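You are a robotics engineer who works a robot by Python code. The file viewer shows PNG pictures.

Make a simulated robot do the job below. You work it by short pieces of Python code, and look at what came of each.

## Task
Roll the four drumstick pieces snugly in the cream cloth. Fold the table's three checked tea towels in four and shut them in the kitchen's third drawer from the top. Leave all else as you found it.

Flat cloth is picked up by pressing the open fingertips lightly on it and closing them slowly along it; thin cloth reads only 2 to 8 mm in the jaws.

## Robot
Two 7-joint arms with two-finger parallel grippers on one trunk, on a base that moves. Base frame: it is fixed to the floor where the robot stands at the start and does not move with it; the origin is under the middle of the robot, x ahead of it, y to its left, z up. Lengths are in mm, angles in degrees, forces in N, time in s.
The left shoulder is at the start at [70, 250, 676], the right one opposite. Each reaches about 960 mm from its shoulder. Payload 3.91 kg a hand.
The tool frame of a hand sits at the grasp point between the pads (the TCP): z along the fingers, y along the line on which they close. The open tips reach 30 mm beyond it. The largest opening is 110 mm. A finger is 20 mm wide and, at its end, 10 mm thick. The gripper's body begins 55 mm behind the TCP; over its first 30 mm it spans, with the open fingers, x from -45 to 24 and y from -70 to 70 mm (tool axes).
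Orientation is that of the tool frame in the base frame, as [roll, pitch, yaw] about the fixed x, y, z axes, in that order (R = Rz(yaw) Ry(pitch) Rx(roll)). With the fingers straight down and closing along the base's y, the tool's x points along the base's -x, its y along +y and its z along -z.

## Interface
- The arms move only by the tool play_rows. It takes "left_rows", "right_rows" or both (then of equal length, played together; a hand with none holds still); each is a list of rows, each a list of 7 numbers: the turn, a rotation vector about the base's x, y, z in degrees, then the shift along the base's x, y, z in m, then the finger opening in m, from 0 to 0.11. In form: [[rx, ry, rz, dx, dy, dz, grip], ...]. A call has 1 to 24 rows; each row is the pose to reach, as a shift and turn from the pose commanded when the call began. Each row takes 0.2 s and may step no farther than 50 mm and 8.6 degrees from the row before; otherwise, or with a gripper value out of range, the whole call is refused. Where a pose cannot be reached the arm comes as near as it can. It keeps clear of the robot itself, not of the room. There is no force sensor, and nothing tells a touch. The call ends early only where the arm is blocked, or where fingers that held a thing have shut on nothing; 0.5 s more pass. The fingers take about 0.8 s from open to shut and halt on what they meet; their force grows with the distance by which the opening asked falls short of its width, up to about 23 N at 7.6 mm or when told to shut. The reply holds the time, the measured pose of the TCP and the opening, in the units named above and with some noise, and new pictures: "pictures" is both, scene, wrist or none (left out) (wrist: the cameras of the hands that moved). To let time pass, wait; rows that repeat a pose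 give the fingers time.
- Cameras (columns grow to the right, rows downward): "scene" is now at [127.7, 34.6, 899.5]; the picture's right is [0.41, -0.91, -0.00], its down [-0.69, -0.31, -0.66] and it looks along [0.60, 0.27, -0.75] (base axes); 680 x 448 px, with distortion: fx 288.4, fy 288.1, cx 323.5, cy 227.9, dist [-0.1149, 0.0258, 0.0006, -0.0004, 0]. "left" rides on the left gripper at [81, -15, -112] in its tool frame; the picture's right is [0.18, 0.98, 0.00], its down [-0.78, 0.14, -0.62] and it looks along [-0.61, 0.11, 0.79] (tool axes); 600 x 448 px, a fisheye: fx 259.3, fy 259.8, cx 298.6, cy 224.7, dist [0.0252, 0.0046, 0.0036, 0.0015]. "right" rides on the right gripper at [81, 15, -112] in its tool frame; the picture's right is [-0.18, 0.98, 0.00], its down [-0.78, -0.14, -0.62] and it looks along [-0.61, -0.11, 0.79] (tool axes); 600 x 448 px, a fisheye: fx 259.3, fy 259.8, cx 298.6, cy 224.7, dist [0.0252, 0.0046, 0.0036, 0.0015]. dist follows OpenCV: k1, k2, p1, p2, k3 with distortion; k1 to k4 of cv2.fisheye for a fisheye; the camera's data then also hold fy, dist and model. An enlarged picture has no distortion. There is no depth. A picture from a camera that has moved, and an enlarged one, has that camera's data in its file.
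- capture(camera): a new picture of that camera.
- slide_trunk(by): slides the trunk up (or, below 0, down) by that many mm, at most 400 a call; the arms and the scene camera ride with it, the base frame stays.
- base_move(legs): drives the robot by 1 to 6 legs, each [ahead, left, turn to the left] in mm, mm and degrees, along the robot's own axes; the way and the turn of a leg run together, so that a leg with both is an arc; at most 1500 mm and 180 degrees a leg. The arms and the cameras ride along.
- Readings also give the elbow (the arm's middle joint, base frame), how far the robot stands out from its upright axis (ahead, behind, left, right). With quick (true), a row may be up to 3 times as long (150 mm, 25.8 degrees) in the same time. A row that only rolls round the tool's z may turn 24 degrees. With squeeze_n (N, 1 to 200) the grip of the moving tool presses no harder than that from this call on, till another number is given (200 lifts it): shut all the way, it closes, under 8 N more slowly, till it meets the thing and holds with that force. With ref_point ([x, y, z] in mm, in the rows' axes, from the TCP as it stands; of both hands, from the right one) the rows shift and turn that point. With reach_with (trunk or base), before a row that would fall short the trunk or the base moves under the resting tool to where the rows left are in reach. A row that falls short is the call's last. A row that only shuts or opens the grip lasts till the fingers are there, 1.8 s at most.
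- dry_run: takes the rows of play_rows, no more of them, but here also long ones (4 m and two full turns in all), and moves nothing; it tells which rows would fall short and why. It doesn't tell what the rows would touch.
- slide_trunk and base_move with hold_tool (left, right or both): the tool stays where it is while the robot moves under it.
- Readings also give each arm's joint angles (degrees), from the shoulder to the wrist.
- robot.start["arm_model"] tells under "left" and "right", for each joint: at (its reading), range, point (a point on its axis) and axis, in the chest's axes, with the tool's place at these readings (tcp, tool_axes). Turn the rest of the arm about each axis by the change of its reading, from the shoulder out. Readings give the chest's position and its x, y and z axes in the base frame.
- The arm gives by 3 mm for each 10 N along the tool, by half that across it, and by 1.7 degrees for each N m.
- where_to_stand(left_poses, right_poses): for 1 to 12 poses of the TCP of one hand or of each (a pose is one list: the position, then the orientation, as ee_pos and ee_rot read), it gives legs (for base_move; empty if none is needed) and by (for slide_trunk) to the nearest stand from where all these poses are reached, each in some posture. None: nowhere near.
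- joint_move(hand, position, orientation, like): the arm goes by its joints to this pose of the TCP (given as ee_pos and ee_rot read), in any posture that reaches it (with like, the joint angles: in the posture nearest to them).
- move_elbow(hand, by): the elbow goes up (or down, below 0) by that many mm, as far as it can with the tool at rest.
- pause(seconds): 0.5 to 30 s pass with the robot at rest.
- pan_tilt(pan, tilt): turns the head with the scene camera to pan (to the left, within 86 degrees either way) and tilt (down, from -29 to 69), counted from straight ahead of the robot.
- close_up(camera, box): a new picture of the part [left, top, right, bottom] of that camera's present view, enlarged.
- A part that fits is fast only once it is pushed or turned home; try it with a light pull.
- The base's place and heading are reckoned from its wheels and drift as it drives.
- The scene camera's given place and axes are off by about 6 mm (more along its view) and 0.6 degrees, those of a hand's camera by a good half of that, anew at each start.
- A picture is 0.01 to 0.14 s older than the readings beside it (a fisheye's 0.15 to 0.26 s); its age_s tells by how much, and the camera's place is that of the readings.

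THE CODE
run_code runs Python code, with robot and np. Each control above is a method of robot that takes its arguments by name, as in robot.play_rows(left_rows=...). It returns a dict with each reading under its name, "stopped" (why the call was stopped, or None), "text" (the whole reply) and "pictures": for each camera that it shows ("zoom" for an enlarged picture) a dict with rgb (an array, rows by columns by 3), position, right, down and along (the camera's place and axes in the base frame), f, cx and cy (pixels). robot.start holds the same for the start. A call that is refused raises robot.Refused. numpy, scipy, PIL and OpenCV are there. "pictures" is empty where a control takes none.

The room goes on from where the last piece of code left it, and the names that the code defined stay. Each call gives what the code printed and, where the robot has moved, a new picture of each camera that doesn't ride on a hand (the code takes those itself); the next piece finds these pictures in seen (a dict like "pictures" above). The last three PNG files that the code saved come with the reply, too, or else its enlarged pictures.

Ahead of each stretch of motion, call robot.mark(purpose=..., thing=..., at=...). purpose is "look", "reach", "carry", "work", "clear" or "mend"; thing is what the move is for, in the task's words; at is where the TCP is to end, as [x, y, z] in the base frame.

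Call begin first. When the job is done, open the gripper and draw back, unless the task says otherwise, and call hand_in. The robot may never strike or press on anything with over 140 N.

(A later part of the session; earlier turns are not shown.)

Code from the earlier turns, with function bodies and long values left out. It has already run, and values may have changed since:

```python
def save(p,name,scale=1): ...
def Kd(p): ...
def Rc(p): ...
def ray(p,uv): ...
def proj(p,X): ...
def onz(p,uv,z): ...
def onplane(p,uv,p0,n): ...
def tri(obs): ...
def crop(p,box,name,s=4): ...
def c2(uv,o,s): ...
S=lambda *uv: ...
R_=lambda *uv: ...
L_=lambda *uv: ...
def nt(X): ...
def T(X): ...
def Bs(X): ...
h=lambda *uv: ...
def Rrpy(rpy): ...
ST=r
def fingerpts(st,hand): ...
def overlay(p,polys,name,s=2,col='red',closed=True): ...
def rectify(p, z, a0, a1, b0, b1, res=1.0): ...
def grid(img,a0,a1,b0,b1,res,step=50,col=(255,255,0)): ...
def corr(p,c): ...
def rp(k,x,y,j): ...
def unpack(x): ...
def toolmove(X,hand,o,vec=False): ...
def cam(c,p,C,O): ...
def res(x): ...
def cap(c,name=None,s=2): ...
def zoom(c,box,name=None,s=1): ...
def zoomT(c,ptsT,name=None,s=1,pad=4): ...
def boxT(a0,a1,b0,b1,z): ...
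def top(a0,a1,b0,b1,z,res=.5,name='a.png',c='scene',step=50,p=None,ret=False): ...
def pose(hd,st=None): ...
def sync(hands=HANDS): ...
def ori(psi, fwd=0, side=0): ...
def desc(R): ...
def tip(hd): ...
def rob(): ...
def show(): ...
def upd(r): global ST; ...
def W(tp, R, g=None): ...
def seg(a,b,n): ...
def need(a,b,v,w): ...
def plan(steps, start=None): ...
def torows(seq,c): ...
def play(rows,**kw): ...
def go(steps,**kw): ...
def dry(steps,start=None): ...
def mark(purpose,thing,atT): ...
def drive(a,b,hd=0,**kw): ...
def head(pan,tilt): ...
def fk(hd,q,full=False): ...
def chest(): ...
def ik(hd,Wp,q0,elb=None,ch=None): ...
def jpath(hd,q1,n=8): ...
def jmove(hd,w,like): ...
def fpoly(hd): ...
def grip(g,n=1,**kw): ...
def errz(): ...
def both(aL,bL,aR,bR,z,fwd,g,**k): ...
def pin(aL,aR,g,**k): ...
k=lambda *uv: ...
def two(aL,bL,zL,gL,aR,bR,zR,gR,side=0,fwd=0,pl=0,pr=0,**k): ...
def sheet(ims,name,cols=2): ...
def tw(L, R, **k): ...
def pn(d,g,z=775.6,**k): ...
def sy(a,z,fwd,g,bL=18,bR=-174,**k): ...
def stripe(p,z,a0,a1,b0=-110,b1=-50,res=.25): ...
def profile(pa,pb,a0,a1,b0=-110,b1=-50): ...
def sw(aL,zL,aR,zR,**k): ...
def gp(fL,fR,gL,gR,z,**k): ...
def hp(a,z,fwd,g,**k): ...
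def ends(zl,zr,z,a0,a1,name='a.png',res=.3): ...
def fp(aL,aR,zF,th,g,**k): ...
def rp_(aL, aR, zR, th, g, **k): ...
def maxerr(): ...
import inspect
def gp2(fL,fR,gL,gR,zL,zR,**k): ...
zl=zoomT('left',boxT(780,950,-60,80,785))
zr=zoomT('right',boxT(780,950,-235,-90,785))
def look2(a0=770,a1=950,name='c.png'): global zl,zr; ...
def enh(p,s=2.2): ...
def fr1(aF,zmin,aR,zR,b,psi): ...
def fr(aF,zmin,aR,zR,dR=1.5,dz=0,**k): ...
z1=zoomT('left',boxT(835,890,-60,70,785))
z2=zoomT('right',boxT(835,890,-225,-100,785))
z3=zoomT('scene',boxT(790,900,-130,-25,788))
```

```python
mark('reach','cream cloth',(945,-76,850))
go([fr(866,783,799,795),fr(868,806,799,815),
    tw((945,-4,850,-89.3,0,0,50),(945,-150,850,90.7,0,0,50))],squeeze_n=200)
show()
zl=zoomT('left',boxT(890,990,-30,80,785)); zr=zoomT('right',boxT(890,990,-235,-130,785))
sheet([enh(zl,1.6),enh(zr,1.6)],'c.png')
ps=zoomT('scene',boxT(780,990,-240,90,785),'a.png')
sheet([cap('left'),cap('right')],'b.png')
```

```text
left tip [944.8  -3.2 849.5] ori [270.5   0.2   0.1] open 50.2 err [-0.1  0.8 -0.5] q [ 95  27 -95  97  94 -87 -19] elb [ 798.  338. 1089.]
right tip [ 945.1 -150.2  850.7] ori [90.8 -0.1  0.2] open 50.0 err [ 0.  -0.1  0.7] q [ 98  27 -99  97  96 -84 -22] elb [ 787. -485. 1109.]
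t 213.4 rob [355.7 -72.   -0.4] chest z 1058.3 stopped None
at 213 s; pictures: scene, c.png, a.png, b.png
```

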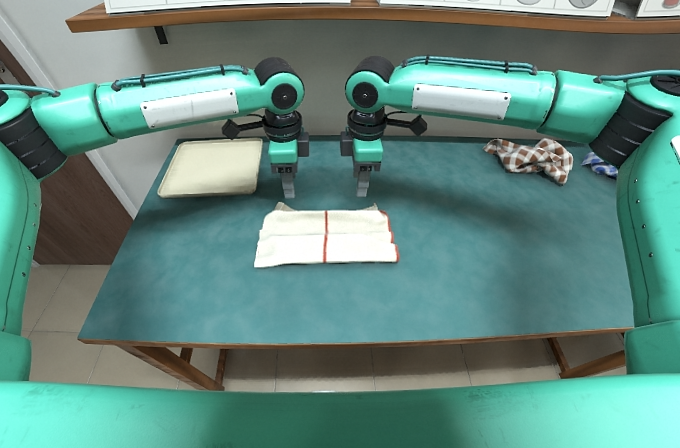

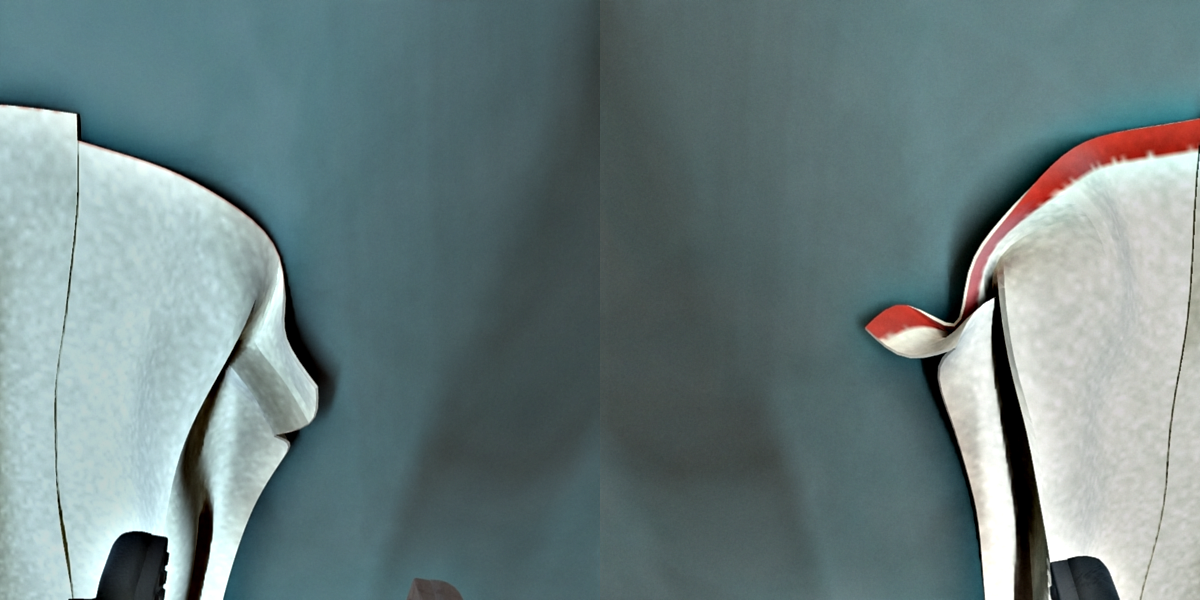

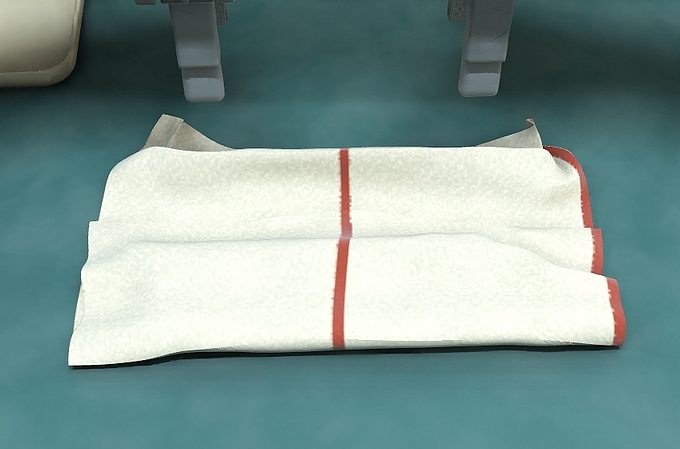

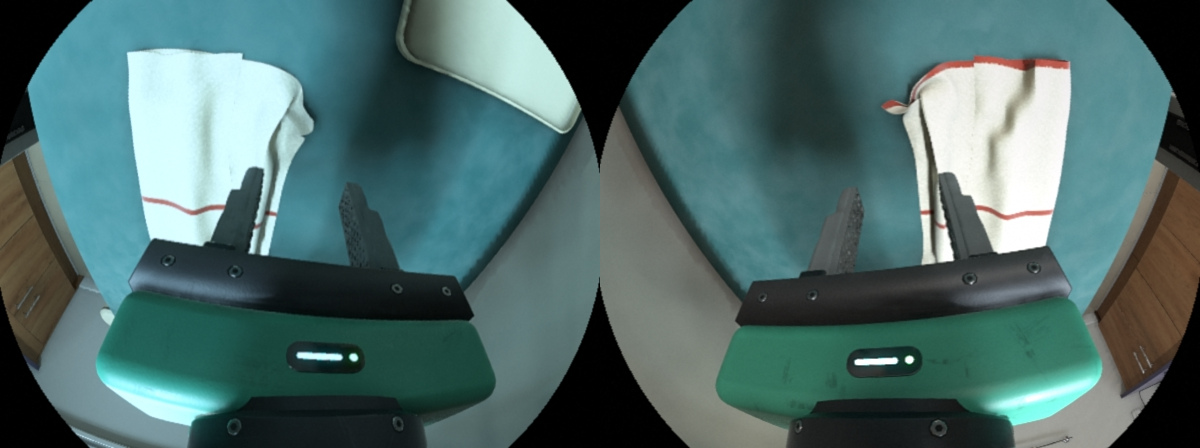

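```python
s1=zoomT('scene',boxT(910,975,-30,70,785)); s2=zoomT('scene',boxT(910,975,-230,-130,785))
l1=zoomT('left',boxT(915,970,-20,60,785)); r1=zoomT('right',boxT(915,970,-215,-140,785))
sheet([enh(s1,1.5),enh(s2,1.5)],'a.png'); sheet([enh(l1,1.5),enh(r1,1.5)],'b.png')
print(s1['rgb'].shape,l1['rgb'].shape)
```

```text
(449, 680, 3) (600, 600, 3)
at 213 s; pictures: a.png, b.png
```

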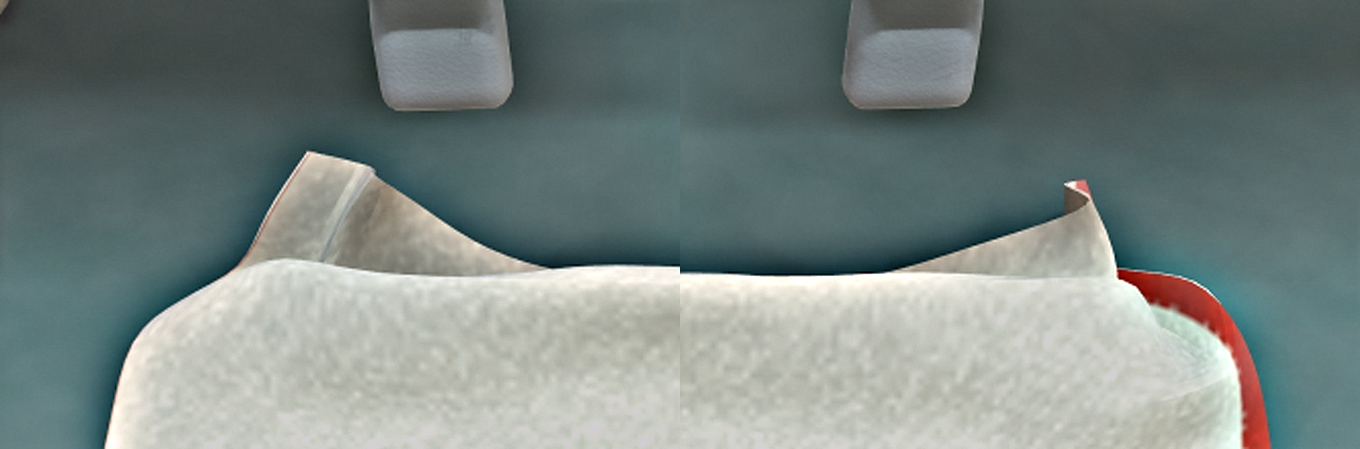

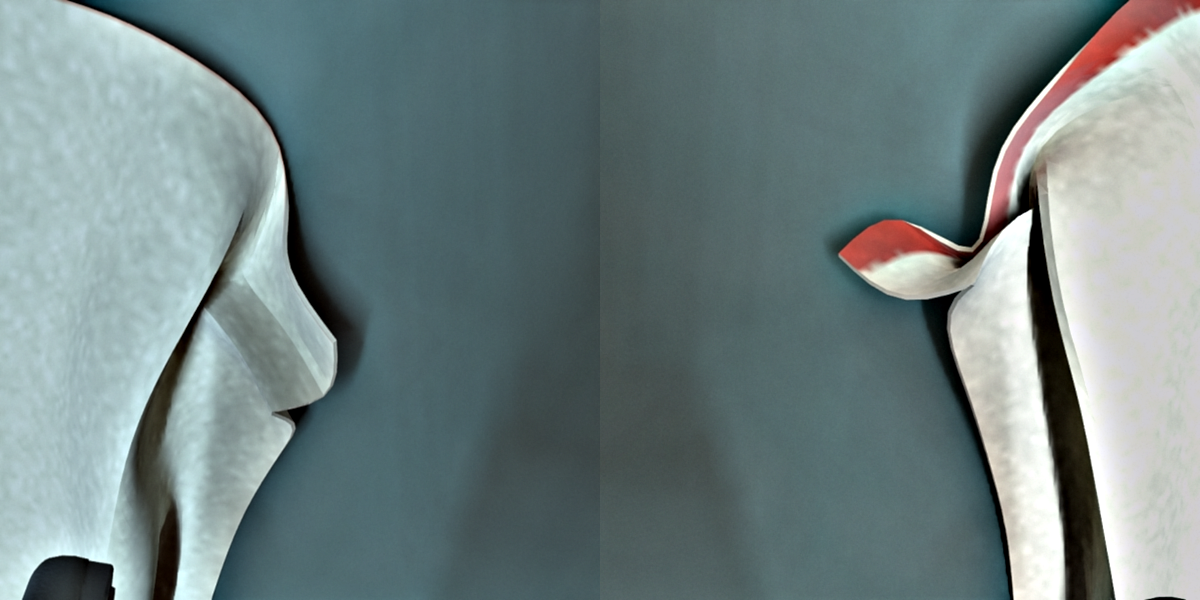

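```python
def tT(*obs):
    X,e=tri(obs); return T(X).round(1),e
print('L corner',tT((s1,[308,152]),(l1,[336,340])))
print('L ridge top',tT((s1,[370,167]),(l1,[324,395])))
print('L second',tT((s1,[376,174]),(l1,[295,427])))
print('R corner',tT((s2,[1084-680,181]),(r1,[839-600,256])))
print('R mid',tT((s2,[1064-680,185]),(r1,[910-600,297])))
print('R ridge top',tT((s2,[1089-680,198]),(r1,[953-600,300])))
# edges, by epipolar height scanning
def scan(p,uv,q,zs=(778,785,792,799,806)):
    for z in zs:
        X=onz(p,uv,z); print(z,T(X[0]).round(1),proj(q,X)[0].round())
print('L edge'); scan(s1,[450,230],l1)
print('R edge'); scan(s2,[1000-680,240],r1)
print('fold'); scan(s1,[450,272],l1)
print('foldR'); scan(s2,[1000-680,275],r1)
```

```text
L corner (array([948.9,  27.2, 799. ]), [0.6, 0.6])
L ridge top (array([949.5,  16.8, 794.4]), [0.5, 0.5])
L second (array([944.5,  13.6, 799.1]), [2.1, 2.1])
R corner (array([ 951.7, -193.5,  788.5]), [0.5, 0.5])
R mid (array([ 941.8, -187.6,  797.6]), [0.0, 0.0])
R ridge top (array([ 934.6, -189. ,  802.9]), [1.7, 1.7])
L edge
778 [948.7   4.3 778. ] [301. 430.]
785 [942.2   3.3 785. ] [266. 442.]
792 [935.7   2.3 792. ] [230. 454.]
799 [929.3   1.4 799. ] [191. 468.]
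806 [922.8   0.4 806. ] [149. 482.]
R edge
778 [ 946.4 -179.   778. ] [293. 326.]
785 [ 940.  -177.4  785. ] [333. 342.]
792 [ 933.5 -175.7  792. ] [375. 359.]
799 [ 927.1 -174.1  799. ] [420. 376.]
806 [ 920.7 -172.5  806. ] [467. 394.]
fold
778 [938.4   3.7 778. ] [247. 422.]
785 [932.    2.7 785. ] [211. 434.]
792 [925.7   1.8 792. ] [173. 447.]
799 [919.4   0.8 799. ] [133. 460.]
806 [913.   -0.1 806. ] [ 91. 474.]
foldR
778 [ 937.6 -178.   778. ] [347. 324.]
785 [ 931.3 -176.3  785. ] [387. 340.]
792 [ 925.  -174.7  792. ] [430. 356.]
799 [ 918.7 -173.1  799. ] [475. 374.]
806 [ 912.3 -171.5  806. ] [523. 392.]
at 213 s; pictures: none, as the robot has not moved
```

```python
mark('reach','cream cloth',(945,-85,790))
st=[tw((955,21,822,0,20,0,44),(955,-191,822,0,20,0,44)), tw((943,21,786,0,20,0,44),(943,-191,785,0,20,0,44),v=20)]
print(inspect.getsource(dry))
rows=plan(st); print(len(rows['left']))
print(dry(rows))
```

```text
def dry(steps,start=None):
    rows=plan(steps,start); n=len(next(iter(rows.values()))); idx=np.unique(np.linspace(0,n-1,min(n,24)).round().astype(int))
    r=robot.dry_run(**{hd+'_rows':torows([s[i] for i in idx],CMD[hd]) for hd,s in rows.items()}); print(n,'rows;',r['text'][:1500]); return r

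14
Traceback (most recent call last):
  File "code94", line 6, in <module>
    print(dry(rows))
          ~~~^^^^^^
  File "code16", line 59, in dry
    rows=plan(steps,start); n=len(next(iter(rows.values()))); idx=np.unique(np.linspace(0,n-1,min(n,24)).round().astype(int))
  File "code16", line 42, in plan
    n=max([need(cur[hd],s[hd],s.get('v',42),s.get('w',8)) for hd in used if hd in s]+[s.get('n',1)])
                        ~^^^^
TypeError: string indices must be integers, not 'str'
at 213 s; pictures: none, as the robot has not moved
```

```python
r=dry(st)
if 'fall short' not in r['text'] or 'no row' in r['text'].lower():
    go(st); show()
    sheet([enh(zoomT('left',boxT(905,975,-25,65,785)),1.5),enh(zoomT('right',boxT(905,975,-235,-145,785)),1.5)],'b.png')
```

```text
14 rows; every row is in reach
left tip [943.5  22.  785.6] ori [359.9  19.9  -0.3] open 44.2 err [ 0.4  0.8 -0.4] q [  90   24 -100   82  108  -91   57] elb [ 806.  322. 1058.]
right tip [ 942.4 -191.2  785.1] ori [ 0.  20.3  0.5] open 44.1 err [-0.4  0.1  0. ] q [  94   25 -107   82  112  -88   53] elb [ 794. -473. 1083.]
t 216.6 rob [355.8 -72.1  -0.4] chest z 1059.1 stopped None
at 217 s; pictures: scene, b.png
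```

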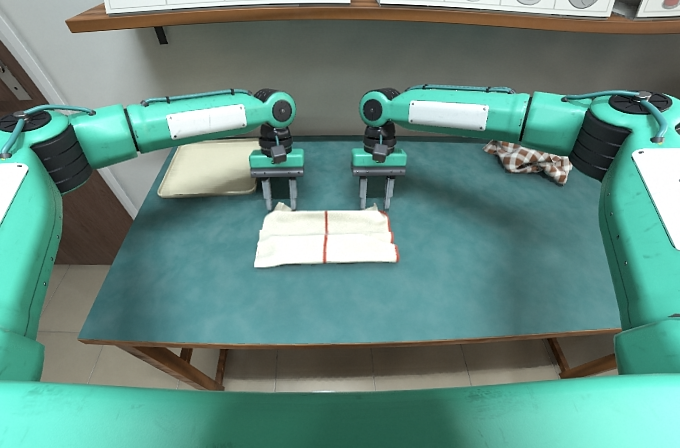

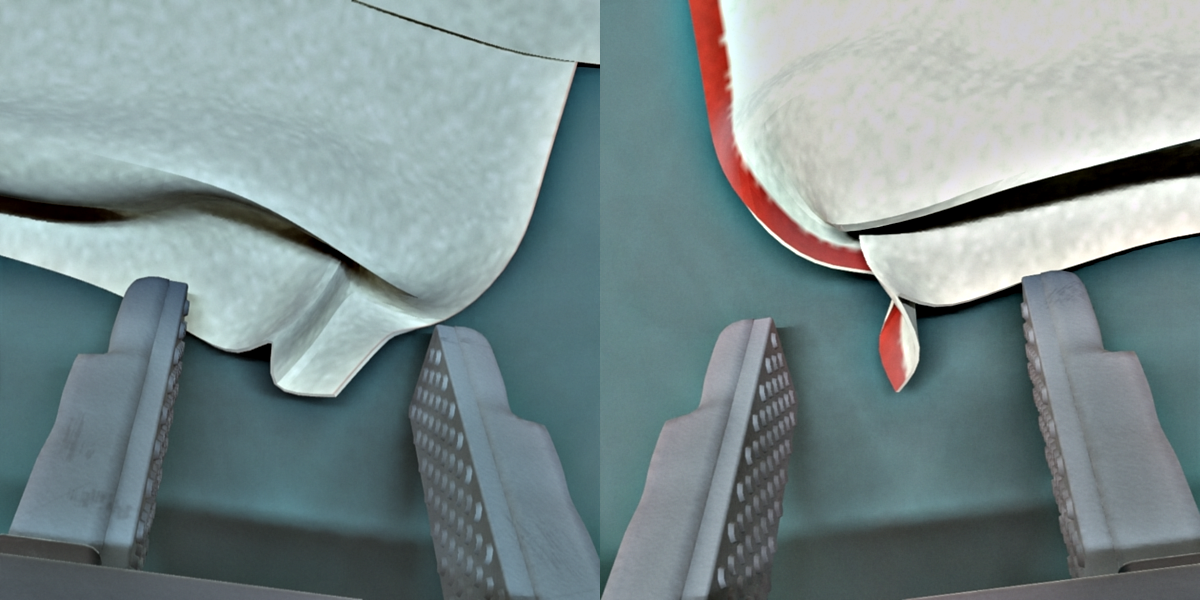

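```python
def ee(aL,bL,aR,bR,z,fwd,g,**k): return tw((aL,bL,z,0,fwd,0,g),(aR,bR,z,0,fwd,0,g),**k)
go([ee(940,21,941,-191,784.5,20,30),ee(940,21,941,-191,784.5,20,14)])
grip(dict(left=0,right=0))
show()
mark('work','cream cloth',(958,-77,825))
if min(ST['left_opening'],ST['right_opening'])>0.8:
    go([ee(945,28,946,-195,803,20,0,v=20),ee(957,48,958,-203,825,20,0,v=15)])
    show()
sheet([cap('left'),cap('right')],'b.png')
ps=zoomT('scene',boxT(780,1000,-240,90,795),'a.png')
```

```text
left tip [939.9  21.8 784.6] ori [359.9  20.1  -0.2] open 2.2 err [-0.1  0.7  0.1] q [  90   24 -100   83  108  -91   57] elb [ 805.  323. 1057.]
right tip [ 940.8 -190.7  785.2] ori [360.   20.4   0.4] open 1.8 err [0.  0.5 0.6] q [  94   25 -107   83  112  -88   53] elb [ 793. -475. 1083.]
t 223.4 rob [355.8 -72.1  -0.4] chest z 1059.0 stopped None
left tip [955.9  40.5 825.6] ori [359.4  20.1   1.7] open 5.2 err [-1.1 -6.6  0.6] q [ 94  26 -99  81 112 -94  54] elb [ 800.  337. 1077.]
right tip [ 957.4 -194.   826.5] ori [360.   20.3  -1.3] open 2.4 err [-0.4  8.3  1.4] q [  97   25 -104   80  115  -92   52] elb [ 791. -477. 1096.]
t 224.9 rob [355.7 -72.   -0.4] chest z 1056.0 stopped None
at 225 s; pictures: scene, b.png, a.png
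```

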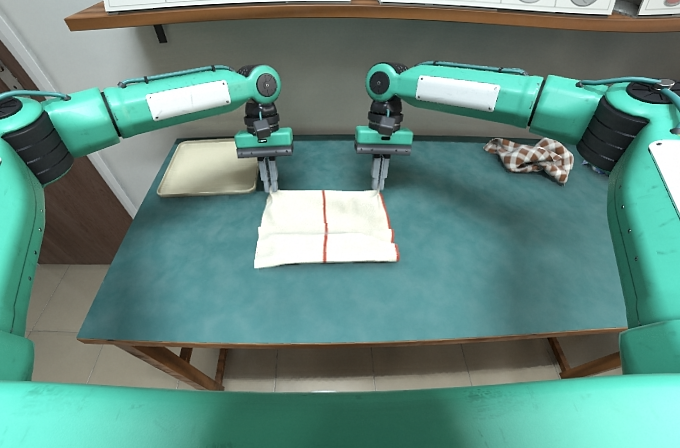

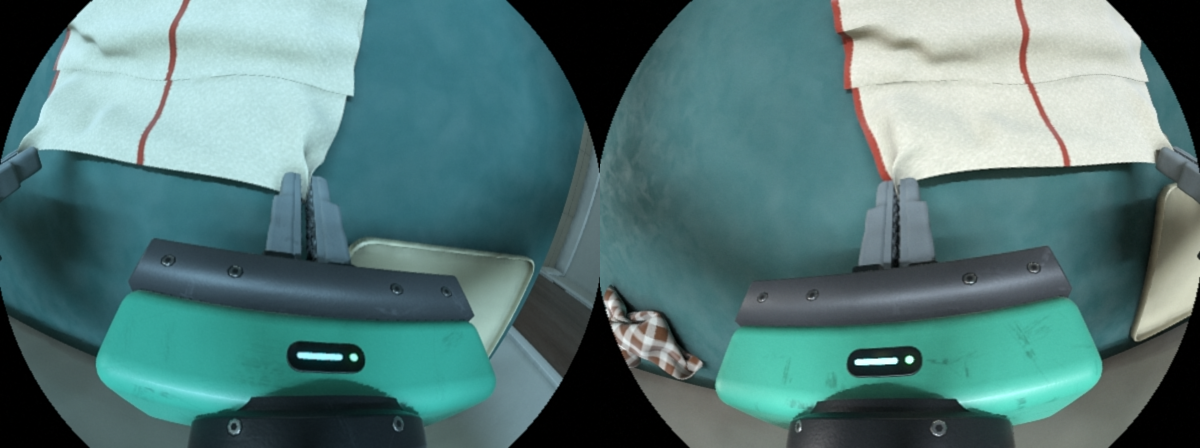

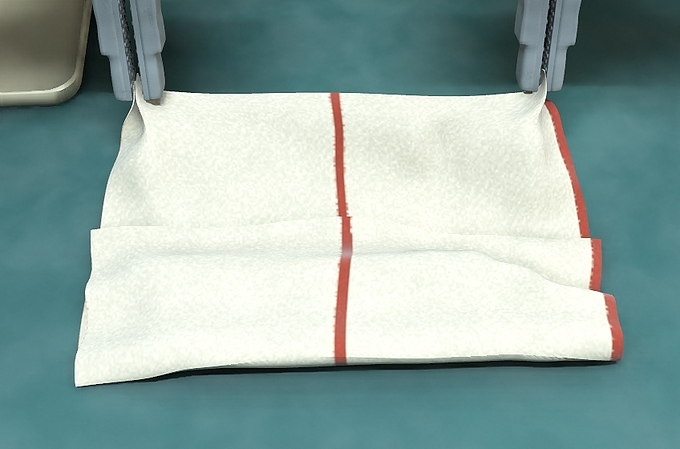

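```python
go([ee(954,37,955,-190,830,20,0,n=1),ee(942,37,943,-190,852,18,0,v=15),ee(928,37,929,-190,867,15,0,v=15)])
show()
sheet([cap('left'),cap('right')],'b.png')
ps=zoomT('scene',boxT(770,1000,-240,90,795),'a.png')
```

```text
left tip [927.6  35.2 866.9] ori [359.8  15.    0.5] open 3.0 err [-0.4 -1.5 -0.1] q [ 98  29 -97  91 110 -93  62] elb [ 789.  355. 1104.]
right tip [ 928.9 -187.5  867.8] ori [ 0.  15.3 -0.2] open 1.9 err [0.1 2.4 0.7] q [ 102   28 -103   90  113  -90   59] elb [ 778. -495. 1127.]
t 226.4 rob [355.7 -72.   -0.4] chest z 1058.5 stopped None
at 227 s; pictures: scene, b.png, a.png
```

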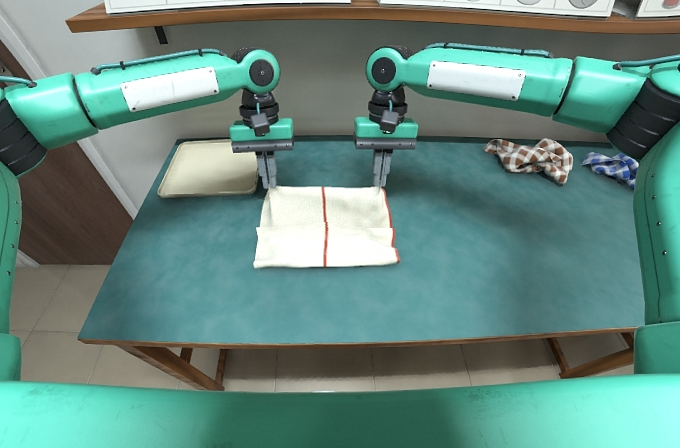

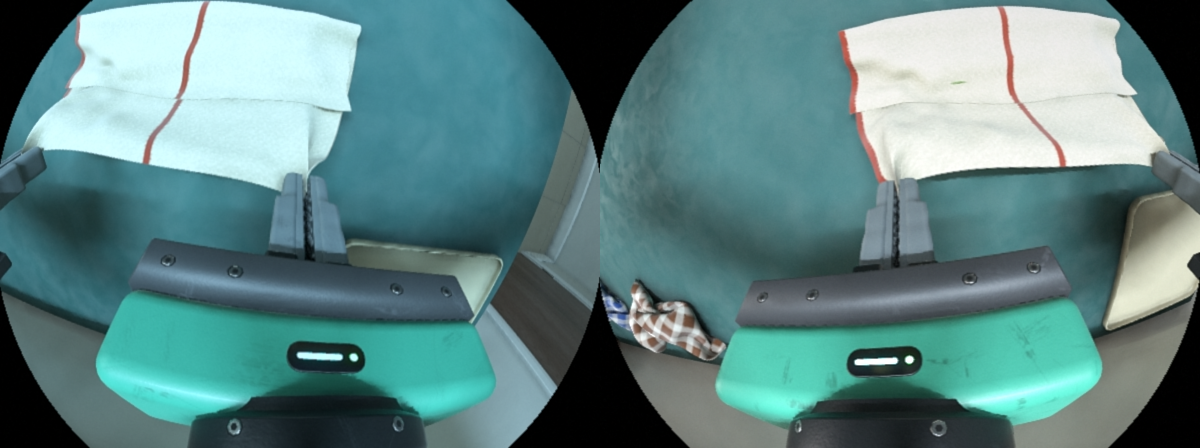

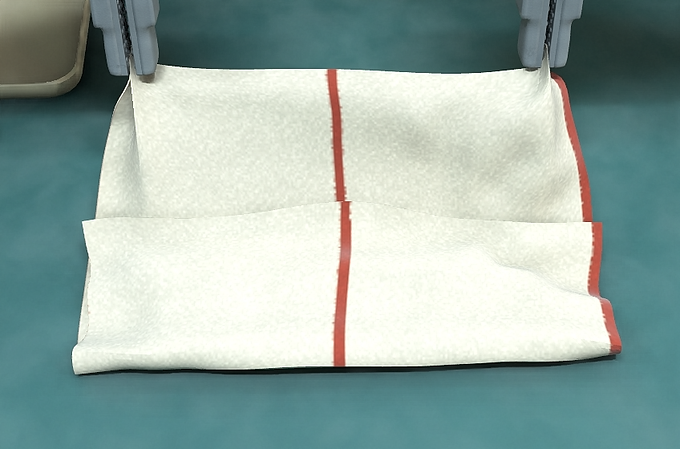

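```python
def prof(a0=770,a1=930,zmax=880):
    pa=zoomT('left',boxT(a0,a1,-110,-50,780)+[] if False else np.r_[boxT(a0,a1,-110,-50,778),boxT(a0,a1,-110,-50,830)]); pb=zoomT('right',np.r_[boxT(a0,a1,-110,-50,778),boxT(a0,a1,-110,-50,830)])
    zs=np.arange(770,zmax,2.); D=[]
    for z in zs:
        aa,s1=stripe(pa,z,a0,a1,-115,-45,.5); _,s2=stripe(pb,z,a0,a1,-115,-45,.5); D.append(s1-s2)
    D=np.array(D); out=[]
    for j in range(0,len(aa),8):
        d=D[:,j]; ok=~np.isnan(d)
        if ok.sum()>3:
            i=np.nanargmin(abs(d))
            if abs(d[i])<3: out.append((int(aa[j]),round(float(zs[i]-d[i]/np.nanmedian(np.gradient(d,zs))),1)))
    return out[::-1],pa,pb
o,pa,pb=prof(); print(o)
sheet([enh(pa,1.5),enh(pb,1.5)],'a.png')
```

```text
[(786, 787.2), (790, 789.1), (794, 790.3), (798, 790.9), (802, 790.9), (806, 790.6), (810, 789.9), (814, 789.6), (818, 789.6), (822, 790.4), (826, 791.4), (830, 793.2), (834, 795.0), (838, 796.5), (842, 796.5), (846, 795.7), (850, 794.0), (854, 792.5), (858, 791.9), (862, 792.0), (866, 793.0), (870, 794.9), (874, 798.7), (882, 805.9), (886, 811.5), (906, 848.7), (910, 855.4), (914, 859.4), (918, 861.6), (922, 863.3)]
at 227 s; pictures: a.png
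```

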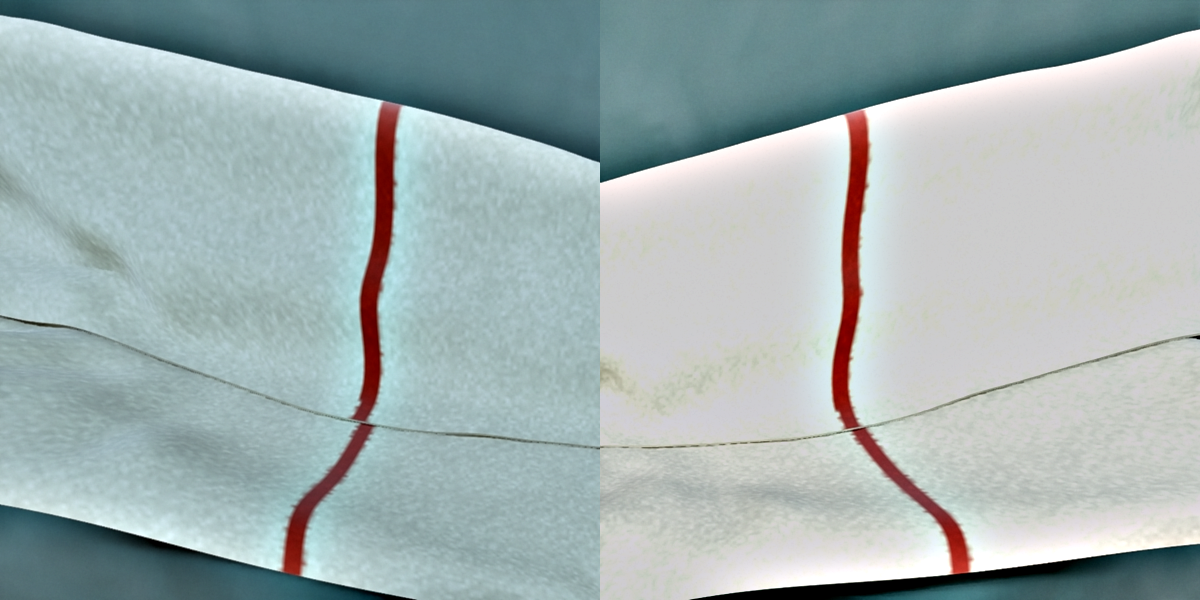

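```python
go([ee(916,36,917,-188,880,10,0,v=10),ee(903,36,904,-188,892,6,0,v=10)])
show()
o,pa,pb=prof(750,910,900); print(o)
sheet([cap('left'),cap('right')],'b.png')
ps=zoomT('scene',boxT(750,980,-240,90,795),'a.png')
```

```text
left tip [903.   35.7 891.3] ori [0.  6.  0.5] open 2.8 err [-0.  -0.1 -0.7] q [101  33 -96 102 105 -89  70] elb [ 774.  377. 1124.]
right tip [ 903.6 -185.4  892.8] ori [360.    6.5  -0.1] open 1.9 err [-0.1  2.5  0.8] q [ 106   32 -103  101  109  -86   66] elb [ 761. -516. 1154.]
t 227.9 rob [355.7 -72.   -0.4] chest z 1058.3 stopped None
[(786, 789.1), (790, 790.2), (794, 790.2), (798, 789.6), (802, 789.2), (806, 788.8), (810, 789.0), (814, 789.7), (818, 791.3), (822, 793.0), (826, 795.0), (830, 796.0), (834, 796.5), (838, 796.6), (842, 797.0), (846, 798.1), (850, 799.9), (854, 802.7), (858, 805.8), (862, 810.9), (886, 871.7), (890, 879.2), (894, 882.9), (898, 886.0)]
at 228 s; pictures: scene, b.png, a.png
```

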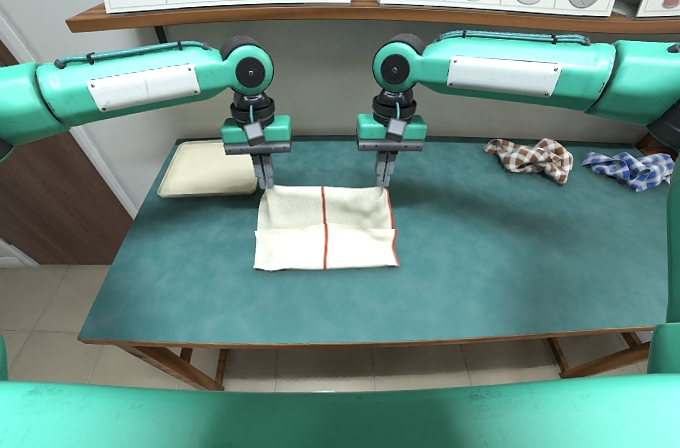

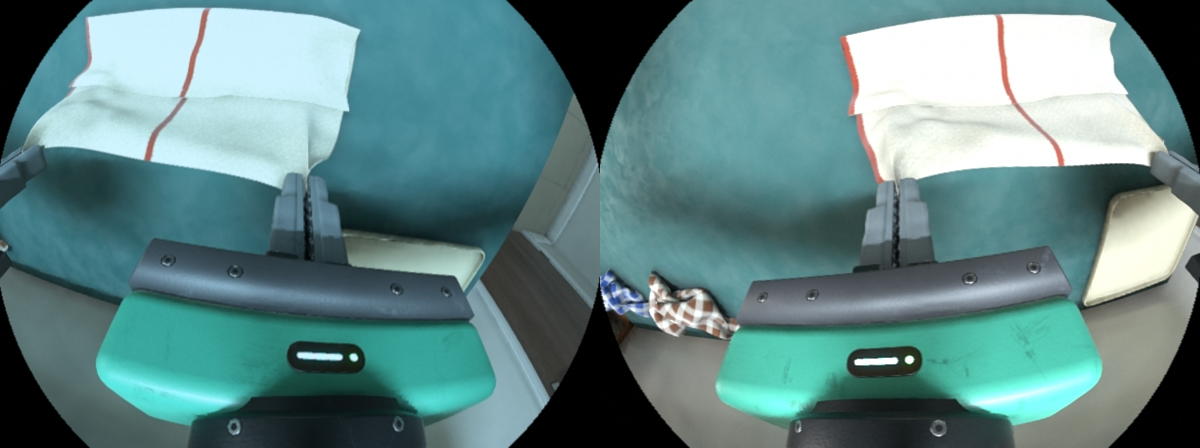

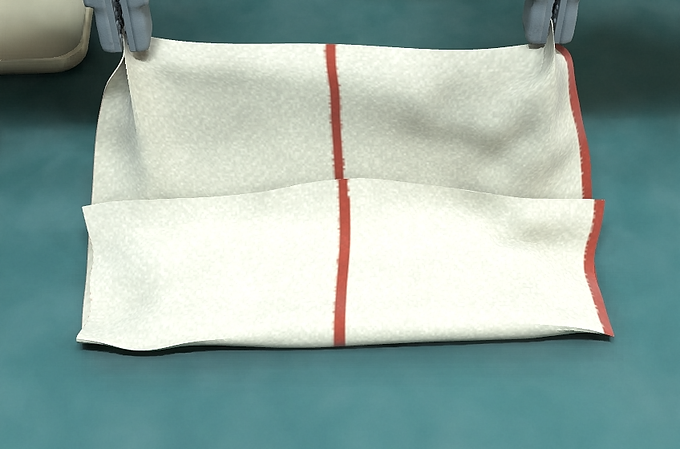

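```python
go([ee(904,36,905,-187,910,6,0,v=7)])
show()
o,pa,pb=prof(750,910,920); print(o)
sheet([cap('left'),cap('right')],'b.png')
ps=zoomT('scene',boxT(750,980,-240,90,795),'a.png')
```

```text
left tip [903.8  35.8 910.1] ori [0.1 6.  0.4] open 2.6 err [-0.2  0.   0.1] q [103  33 -96 102 107 -90  69] elb [ 772.  376. 1136.]
right tip [ 905.1 -184.6  910.9] ori [360.    6.5  -0. ] open 1.9 err [0.4 2.4 0.9] q [ 108   32 -102  101  110  -87   66] elb [ 759. -515. 1162.]
t 229.2 rob [355.7 -72.   -0.4] chest z 1058.9 stopped None
[(770, 779.4), (774, 781.8), (778, 783.7), (782, 785.4), (786, 787.0), (790, 789.0), (794, 791.0), (798, 793.0), (802, 795.0), (806, 796.9), (810, 797.6), (814, 798.4), (818, 799.1), (822, 799.8), (826, 801.2), (830, 803.2), (834, 805.4), (838, 807.2), (842, 810.1), (846, 812.0), (850, 811.1), (858, 824.2), (866, 840.6), (870, 849.1), (874, 858.2), (878, 868.0), (882, 878.4), (886, 887.6), (890, 894.9), (894, 899.3), (898, 902.5)]
at 230 s; pictures: scene, b.png, a.png
```

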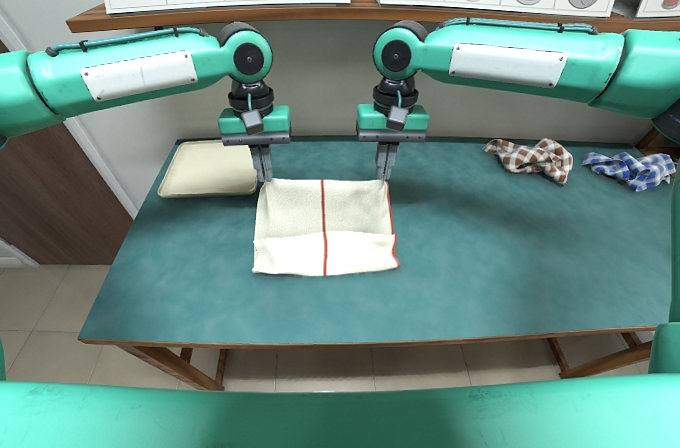

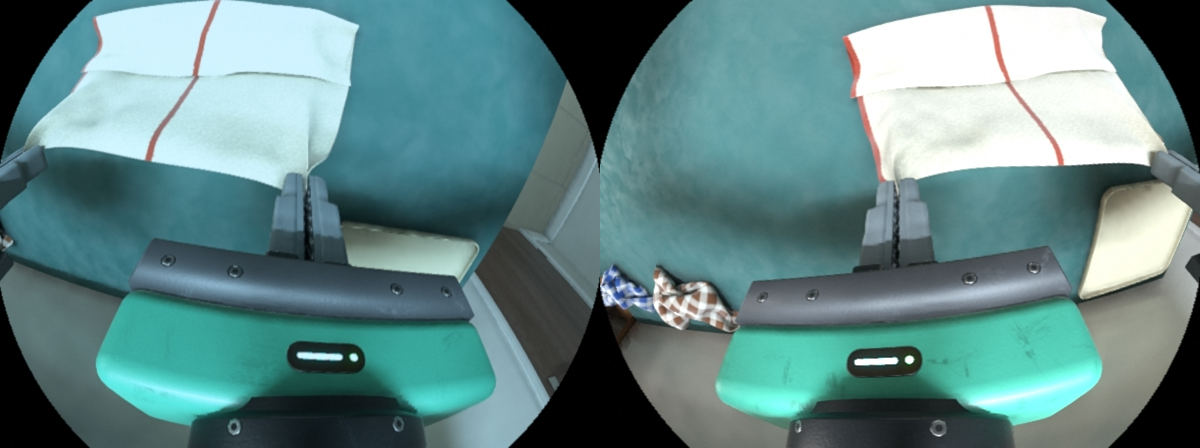

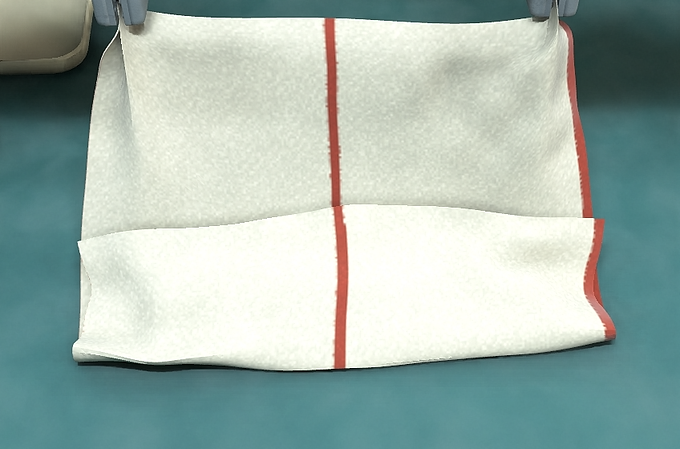

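```python
go([ee(880,36,881,-187,925,3,0,v=12),ee(850,36,851,-187,936,0,0,v=12)])
show()
o,pa,pb=prof(730,860,930); print(o)
sheet([cap('left'),cap('right')],'b.png')
ps=zoomT('scene',boxT(730,950,-240,90,795),'a.png')
```

```text
left tip [849.3  36.  935.4] ori [0.2 0.2 0.6] open 2.6 err [-0.6  0.3 -0.6] q [108  36 -95 115 105 -89  79] elb [ 753.  397. 1158.]
right tip [ 851.4 -184.6  937.2] ori [359.9   0.3  -0.3] open 1.9 err [0.6 2.2 1.2] q [ 113   35 -101  114  108  -85   75] elb [ 736. -537. 1186.]
t 231.1 rob [355.8 -72.1  -0.4] chest z 1058.4 stopped None
[(760, 781.8), (764, 782.9), (768, 783.7), (772, 785.0), (776, 786.2), (780, 787.5), (784, 788.4), (788, 788.4), (792, 788.5), (796, 788.8), (800, 790.0), (804, 793.8), (808, 800.5), (812, 808.7), (836, 907.3), (840, 922.2)]
at 231 s; pictures: scene, b.png, a.png
```

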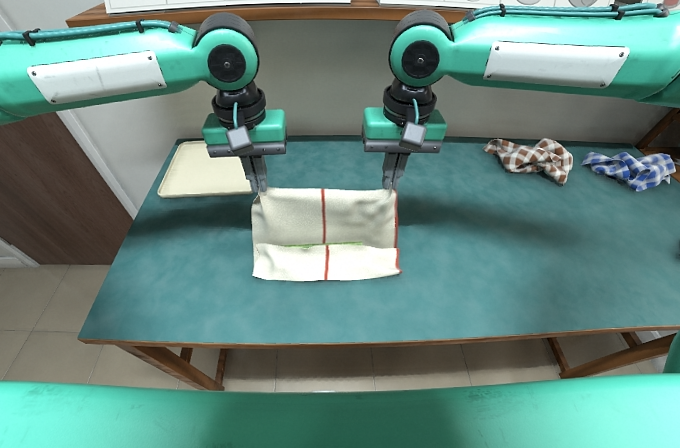

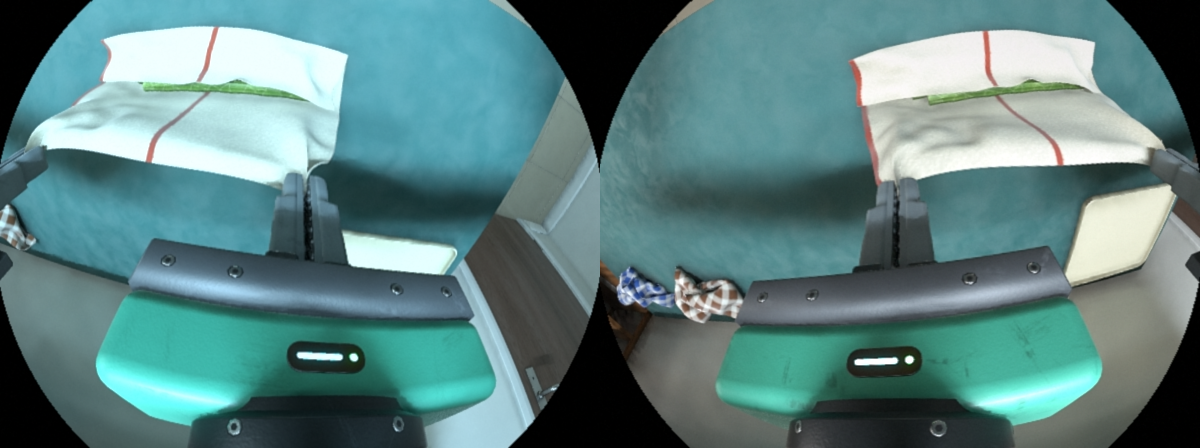

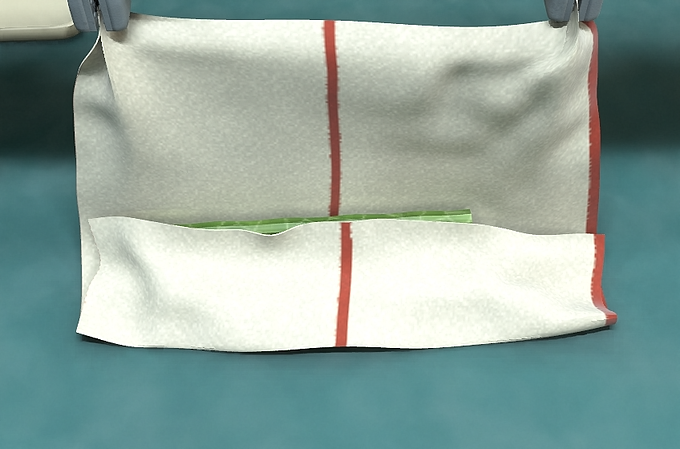

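```python
bx=np.r_[boxT(750,840,-225,70,778),boxT(790,840,-225,70,815)]
l1=zoomT('left',bx); r1=zoomT('right',bx); s1=zoomT('scene',bx)
sheet([enh(l1,1.4),enh(r1,1.4)],'a.png'); save(s1,'b.png',1)
l2=zoomT('left',boxT(760,840,-60,70,795)); r2=zoomT('right',boxT(760,840,-225,-100,795))
sheet([enh(l2,1.4),enh(r2,1.4)],'c.png')
```

```text
at 231 s; pictures: a.png, b.png, c.png
```

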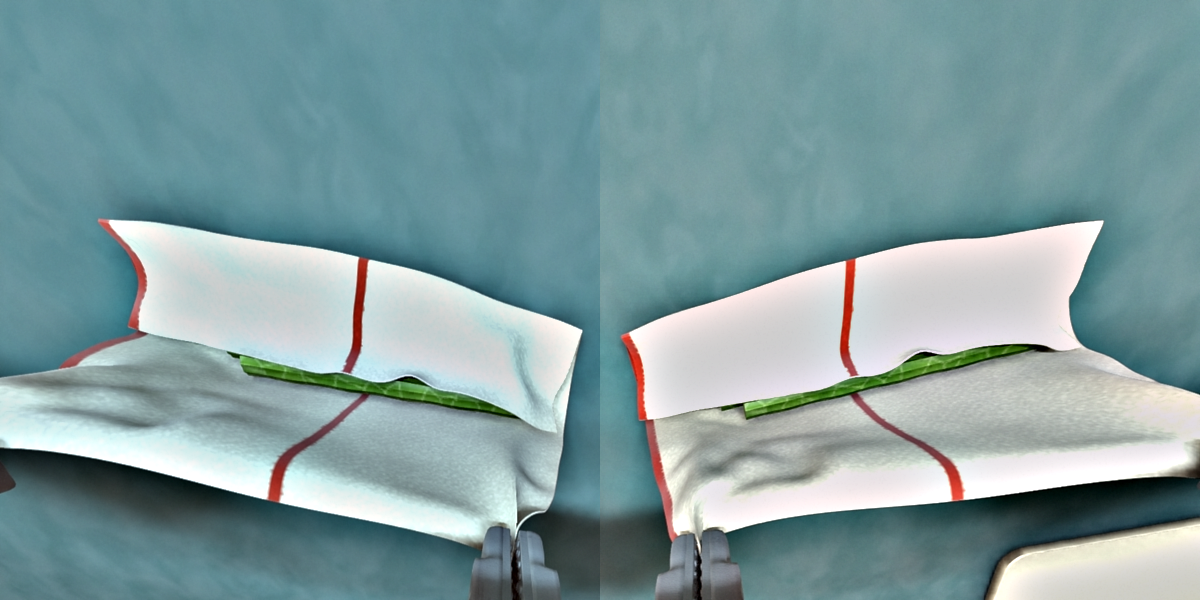

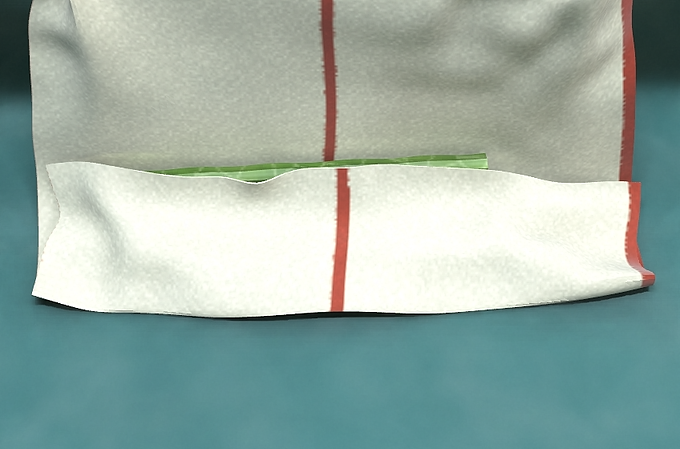

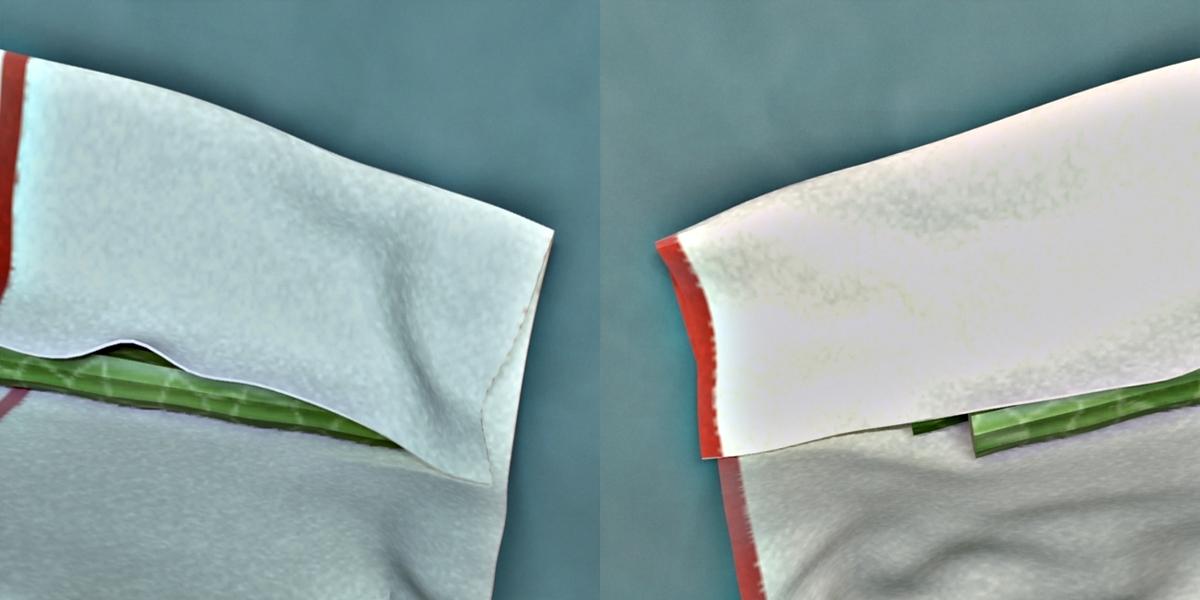

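```python
print('stick end front/top',tT((s1,[487,154]),(r1,[746-600,418]),(l1,[244,373])))
print('stick end',tT((s1,[487,154]),(r2,[976-600,457])))
print('stick end rear',tT((s1,[487,168]),(r2,[971-600,415])))
print('flap edge mid',tT((s1,[343,168]),(r1,[852-600,376]),(l1,[348,372])))
print('flap corner R',tT((s1,[640,183]),(r2,[701-600,459])))
print('flap corner L',tT((s1,[49,164]),(l2,[491,484])))
print('fold mid',tT((s1,[337,311]),(r1,[851-600,260]),(l1,[363,258])))
print('fold L',tT((s1,[33,294]),(l2,[553,231])), 'fold R',tT((s1,[653,285]),(r2,[657-600,241])))
print('tail at stick',tT((r1,[853-600,394]),(l1,[365,395])), tT((s1,[328,160]),(r1,[853-600,394])))
for z in (785,792,800): print(z,'second stick end',T(onz(r2,[914-600,433],z)[0]).round(), 'L end',T(onz(l2,[398,446],z)[0]).round())
```

```text
stick end front/top (array([ 827.8, -148.2,  805.2]), [1.1, 0.9, 1.7])
stick end (array([ 829.3, -148.7,  804.8]), [0.7, 0.7])
stick end rear (array([ 818.9, -148.2,  807.1]), [0.3, 0.3])
flap edge mid (array([814.2, -78.3, 812.5]), [1.9, 1.0, 2.5])
flap corner R (array([ 818.9, -224.7,  792.8]), [0.3, 0.3])
flap corner L (array([824.5,  63.3, 807.4]), [1.7, 1.7])
fold mid (array([756.1, -74.2, 782.8]), [1.0, 1.0, 1.8])
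fold L (array([764.8,  66.2, 788.5]), [1.4, 1.4]) fold R (array([ 767.9, -223.3,  782.9]), [0.1, 0.1])
tail at stick (array([827.6, -72.1, 796. ]), [0.9, 0.9]) (array([828.1, -73. , 801.5]), [1.2, 1.2])
785 second stick end [ 824. -164.  785.] L end [823.  38. 785.]
792 second stick end [ 823. -164.  792.] L end [822.  37. 792.]
800 second stick end [ 822. -164.  800.] L end [821.  37. 800.]
at 231 s; pictures: none, as the robot has not moved
```

```python
def arc(th,L=134,c=(821,800),r=8.5):
    t=np.radians(th); l=L-r*(t-np.pi/2)
    n=np.array([np.sin(t),-np.cos(t)]); d=np.array([np.cos(t),np.sin(t)])
    return np.array(c)+r*n+l*d
pts=[arc(th) for th in (95,110,125,140,153)]; print(np.round(pts))
mark('work','cream cloth',(pts[-1][0],-76,pts[-1][1]))
st=[ee(p[0],36,p[0]+1,-186,p[1],f,0,v=18) for p,f in zip(pts,(-1,-3,-5,-6,-6))]
r=dry(st)
if 'every row' in r['text']:
    go(st); show()
    sheet([cap('left'),cap('right')],'b.png')
    ps=zoomT('scene',boxT(700,880,-240,90,795),'a.png')
```

```text
[[818. 933.]
 [784. 926.]
 [754. 910.]
 [729. 888.]
 [714. 864.]]
10 rows; every row is in reach
left tip [714.1  36.3 864.9] ori [ 0.2 -5.9  0.6] open 2.5 err [0.4 0.6 0.7] q [105  36 -99 141  91 -82 105] elb [ 757.  398. 1141.]
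right tip [ 715.8 -184.4  865.3] ori [ 0.1 -5.7 -0.3] open 1.8 err [1.2 1.5 1.2] q [ 111   36 -105  141   93  -76  102] elb [ 737. -542. 1175.]
t 233.7 rob [355.8 -72.1  -0.4] chest z 1058.8 stopped None
at 234 s; pictures: scene, b.png, a.png
```

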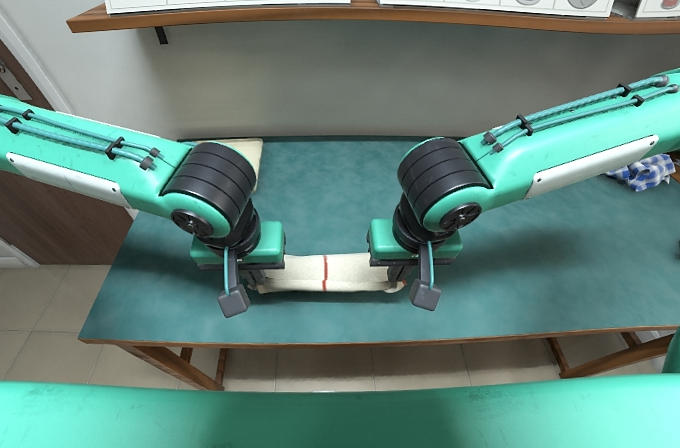

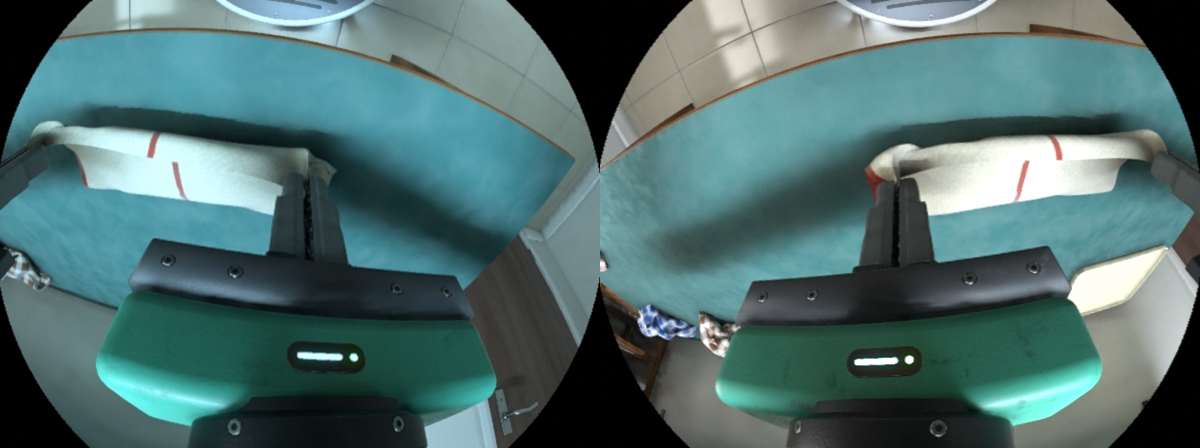

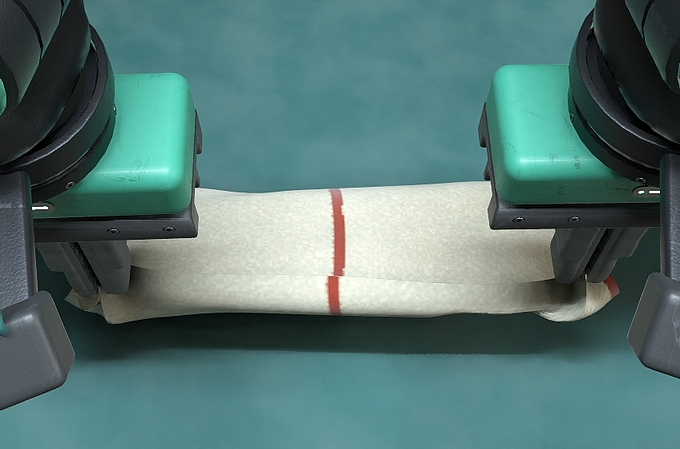

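```python
show()
bx=np.r_[boxT(690,840,-225,70,778),boxT(690,740,-225,70,865)]
l1=zoomT('left',np.r_[boxT(700,840,-160,10,790),boxT(690,740,-160,10,865)]); r1=zoomT('right',np.r_[boxT(700,840,-160,10,790),boxT(690,740,-160,10,865)]); s1=zoomT('scene',bx)
sheet([enh(l1,1.4),enh(r1,1.4)],'a.png'); sheet([enh(s1,1.4)],'b.png')
```

```text
left tip [714.1  36.3 864.9] ori [ 0.2 -5.9  0.6] open 2.5 err [0.4 0.6 0.7] q [105  36 -99 141  91 -82 105] elb [ 757.  398. 1141.]
right tip [ 715.8 -184.4  865.3] ori [ 0.1 -5.7 -0.3] open 1.8 err [1.2 1.5 1.2] q [ 111   36 -105  141   93  -76  102] elb [ 737. -542. 1175.]
t 233.7 rob [355.8 -72.1  -0.4] chest z 1058.8 stopped None
at 234 s; pictures: a.png, b.png
```

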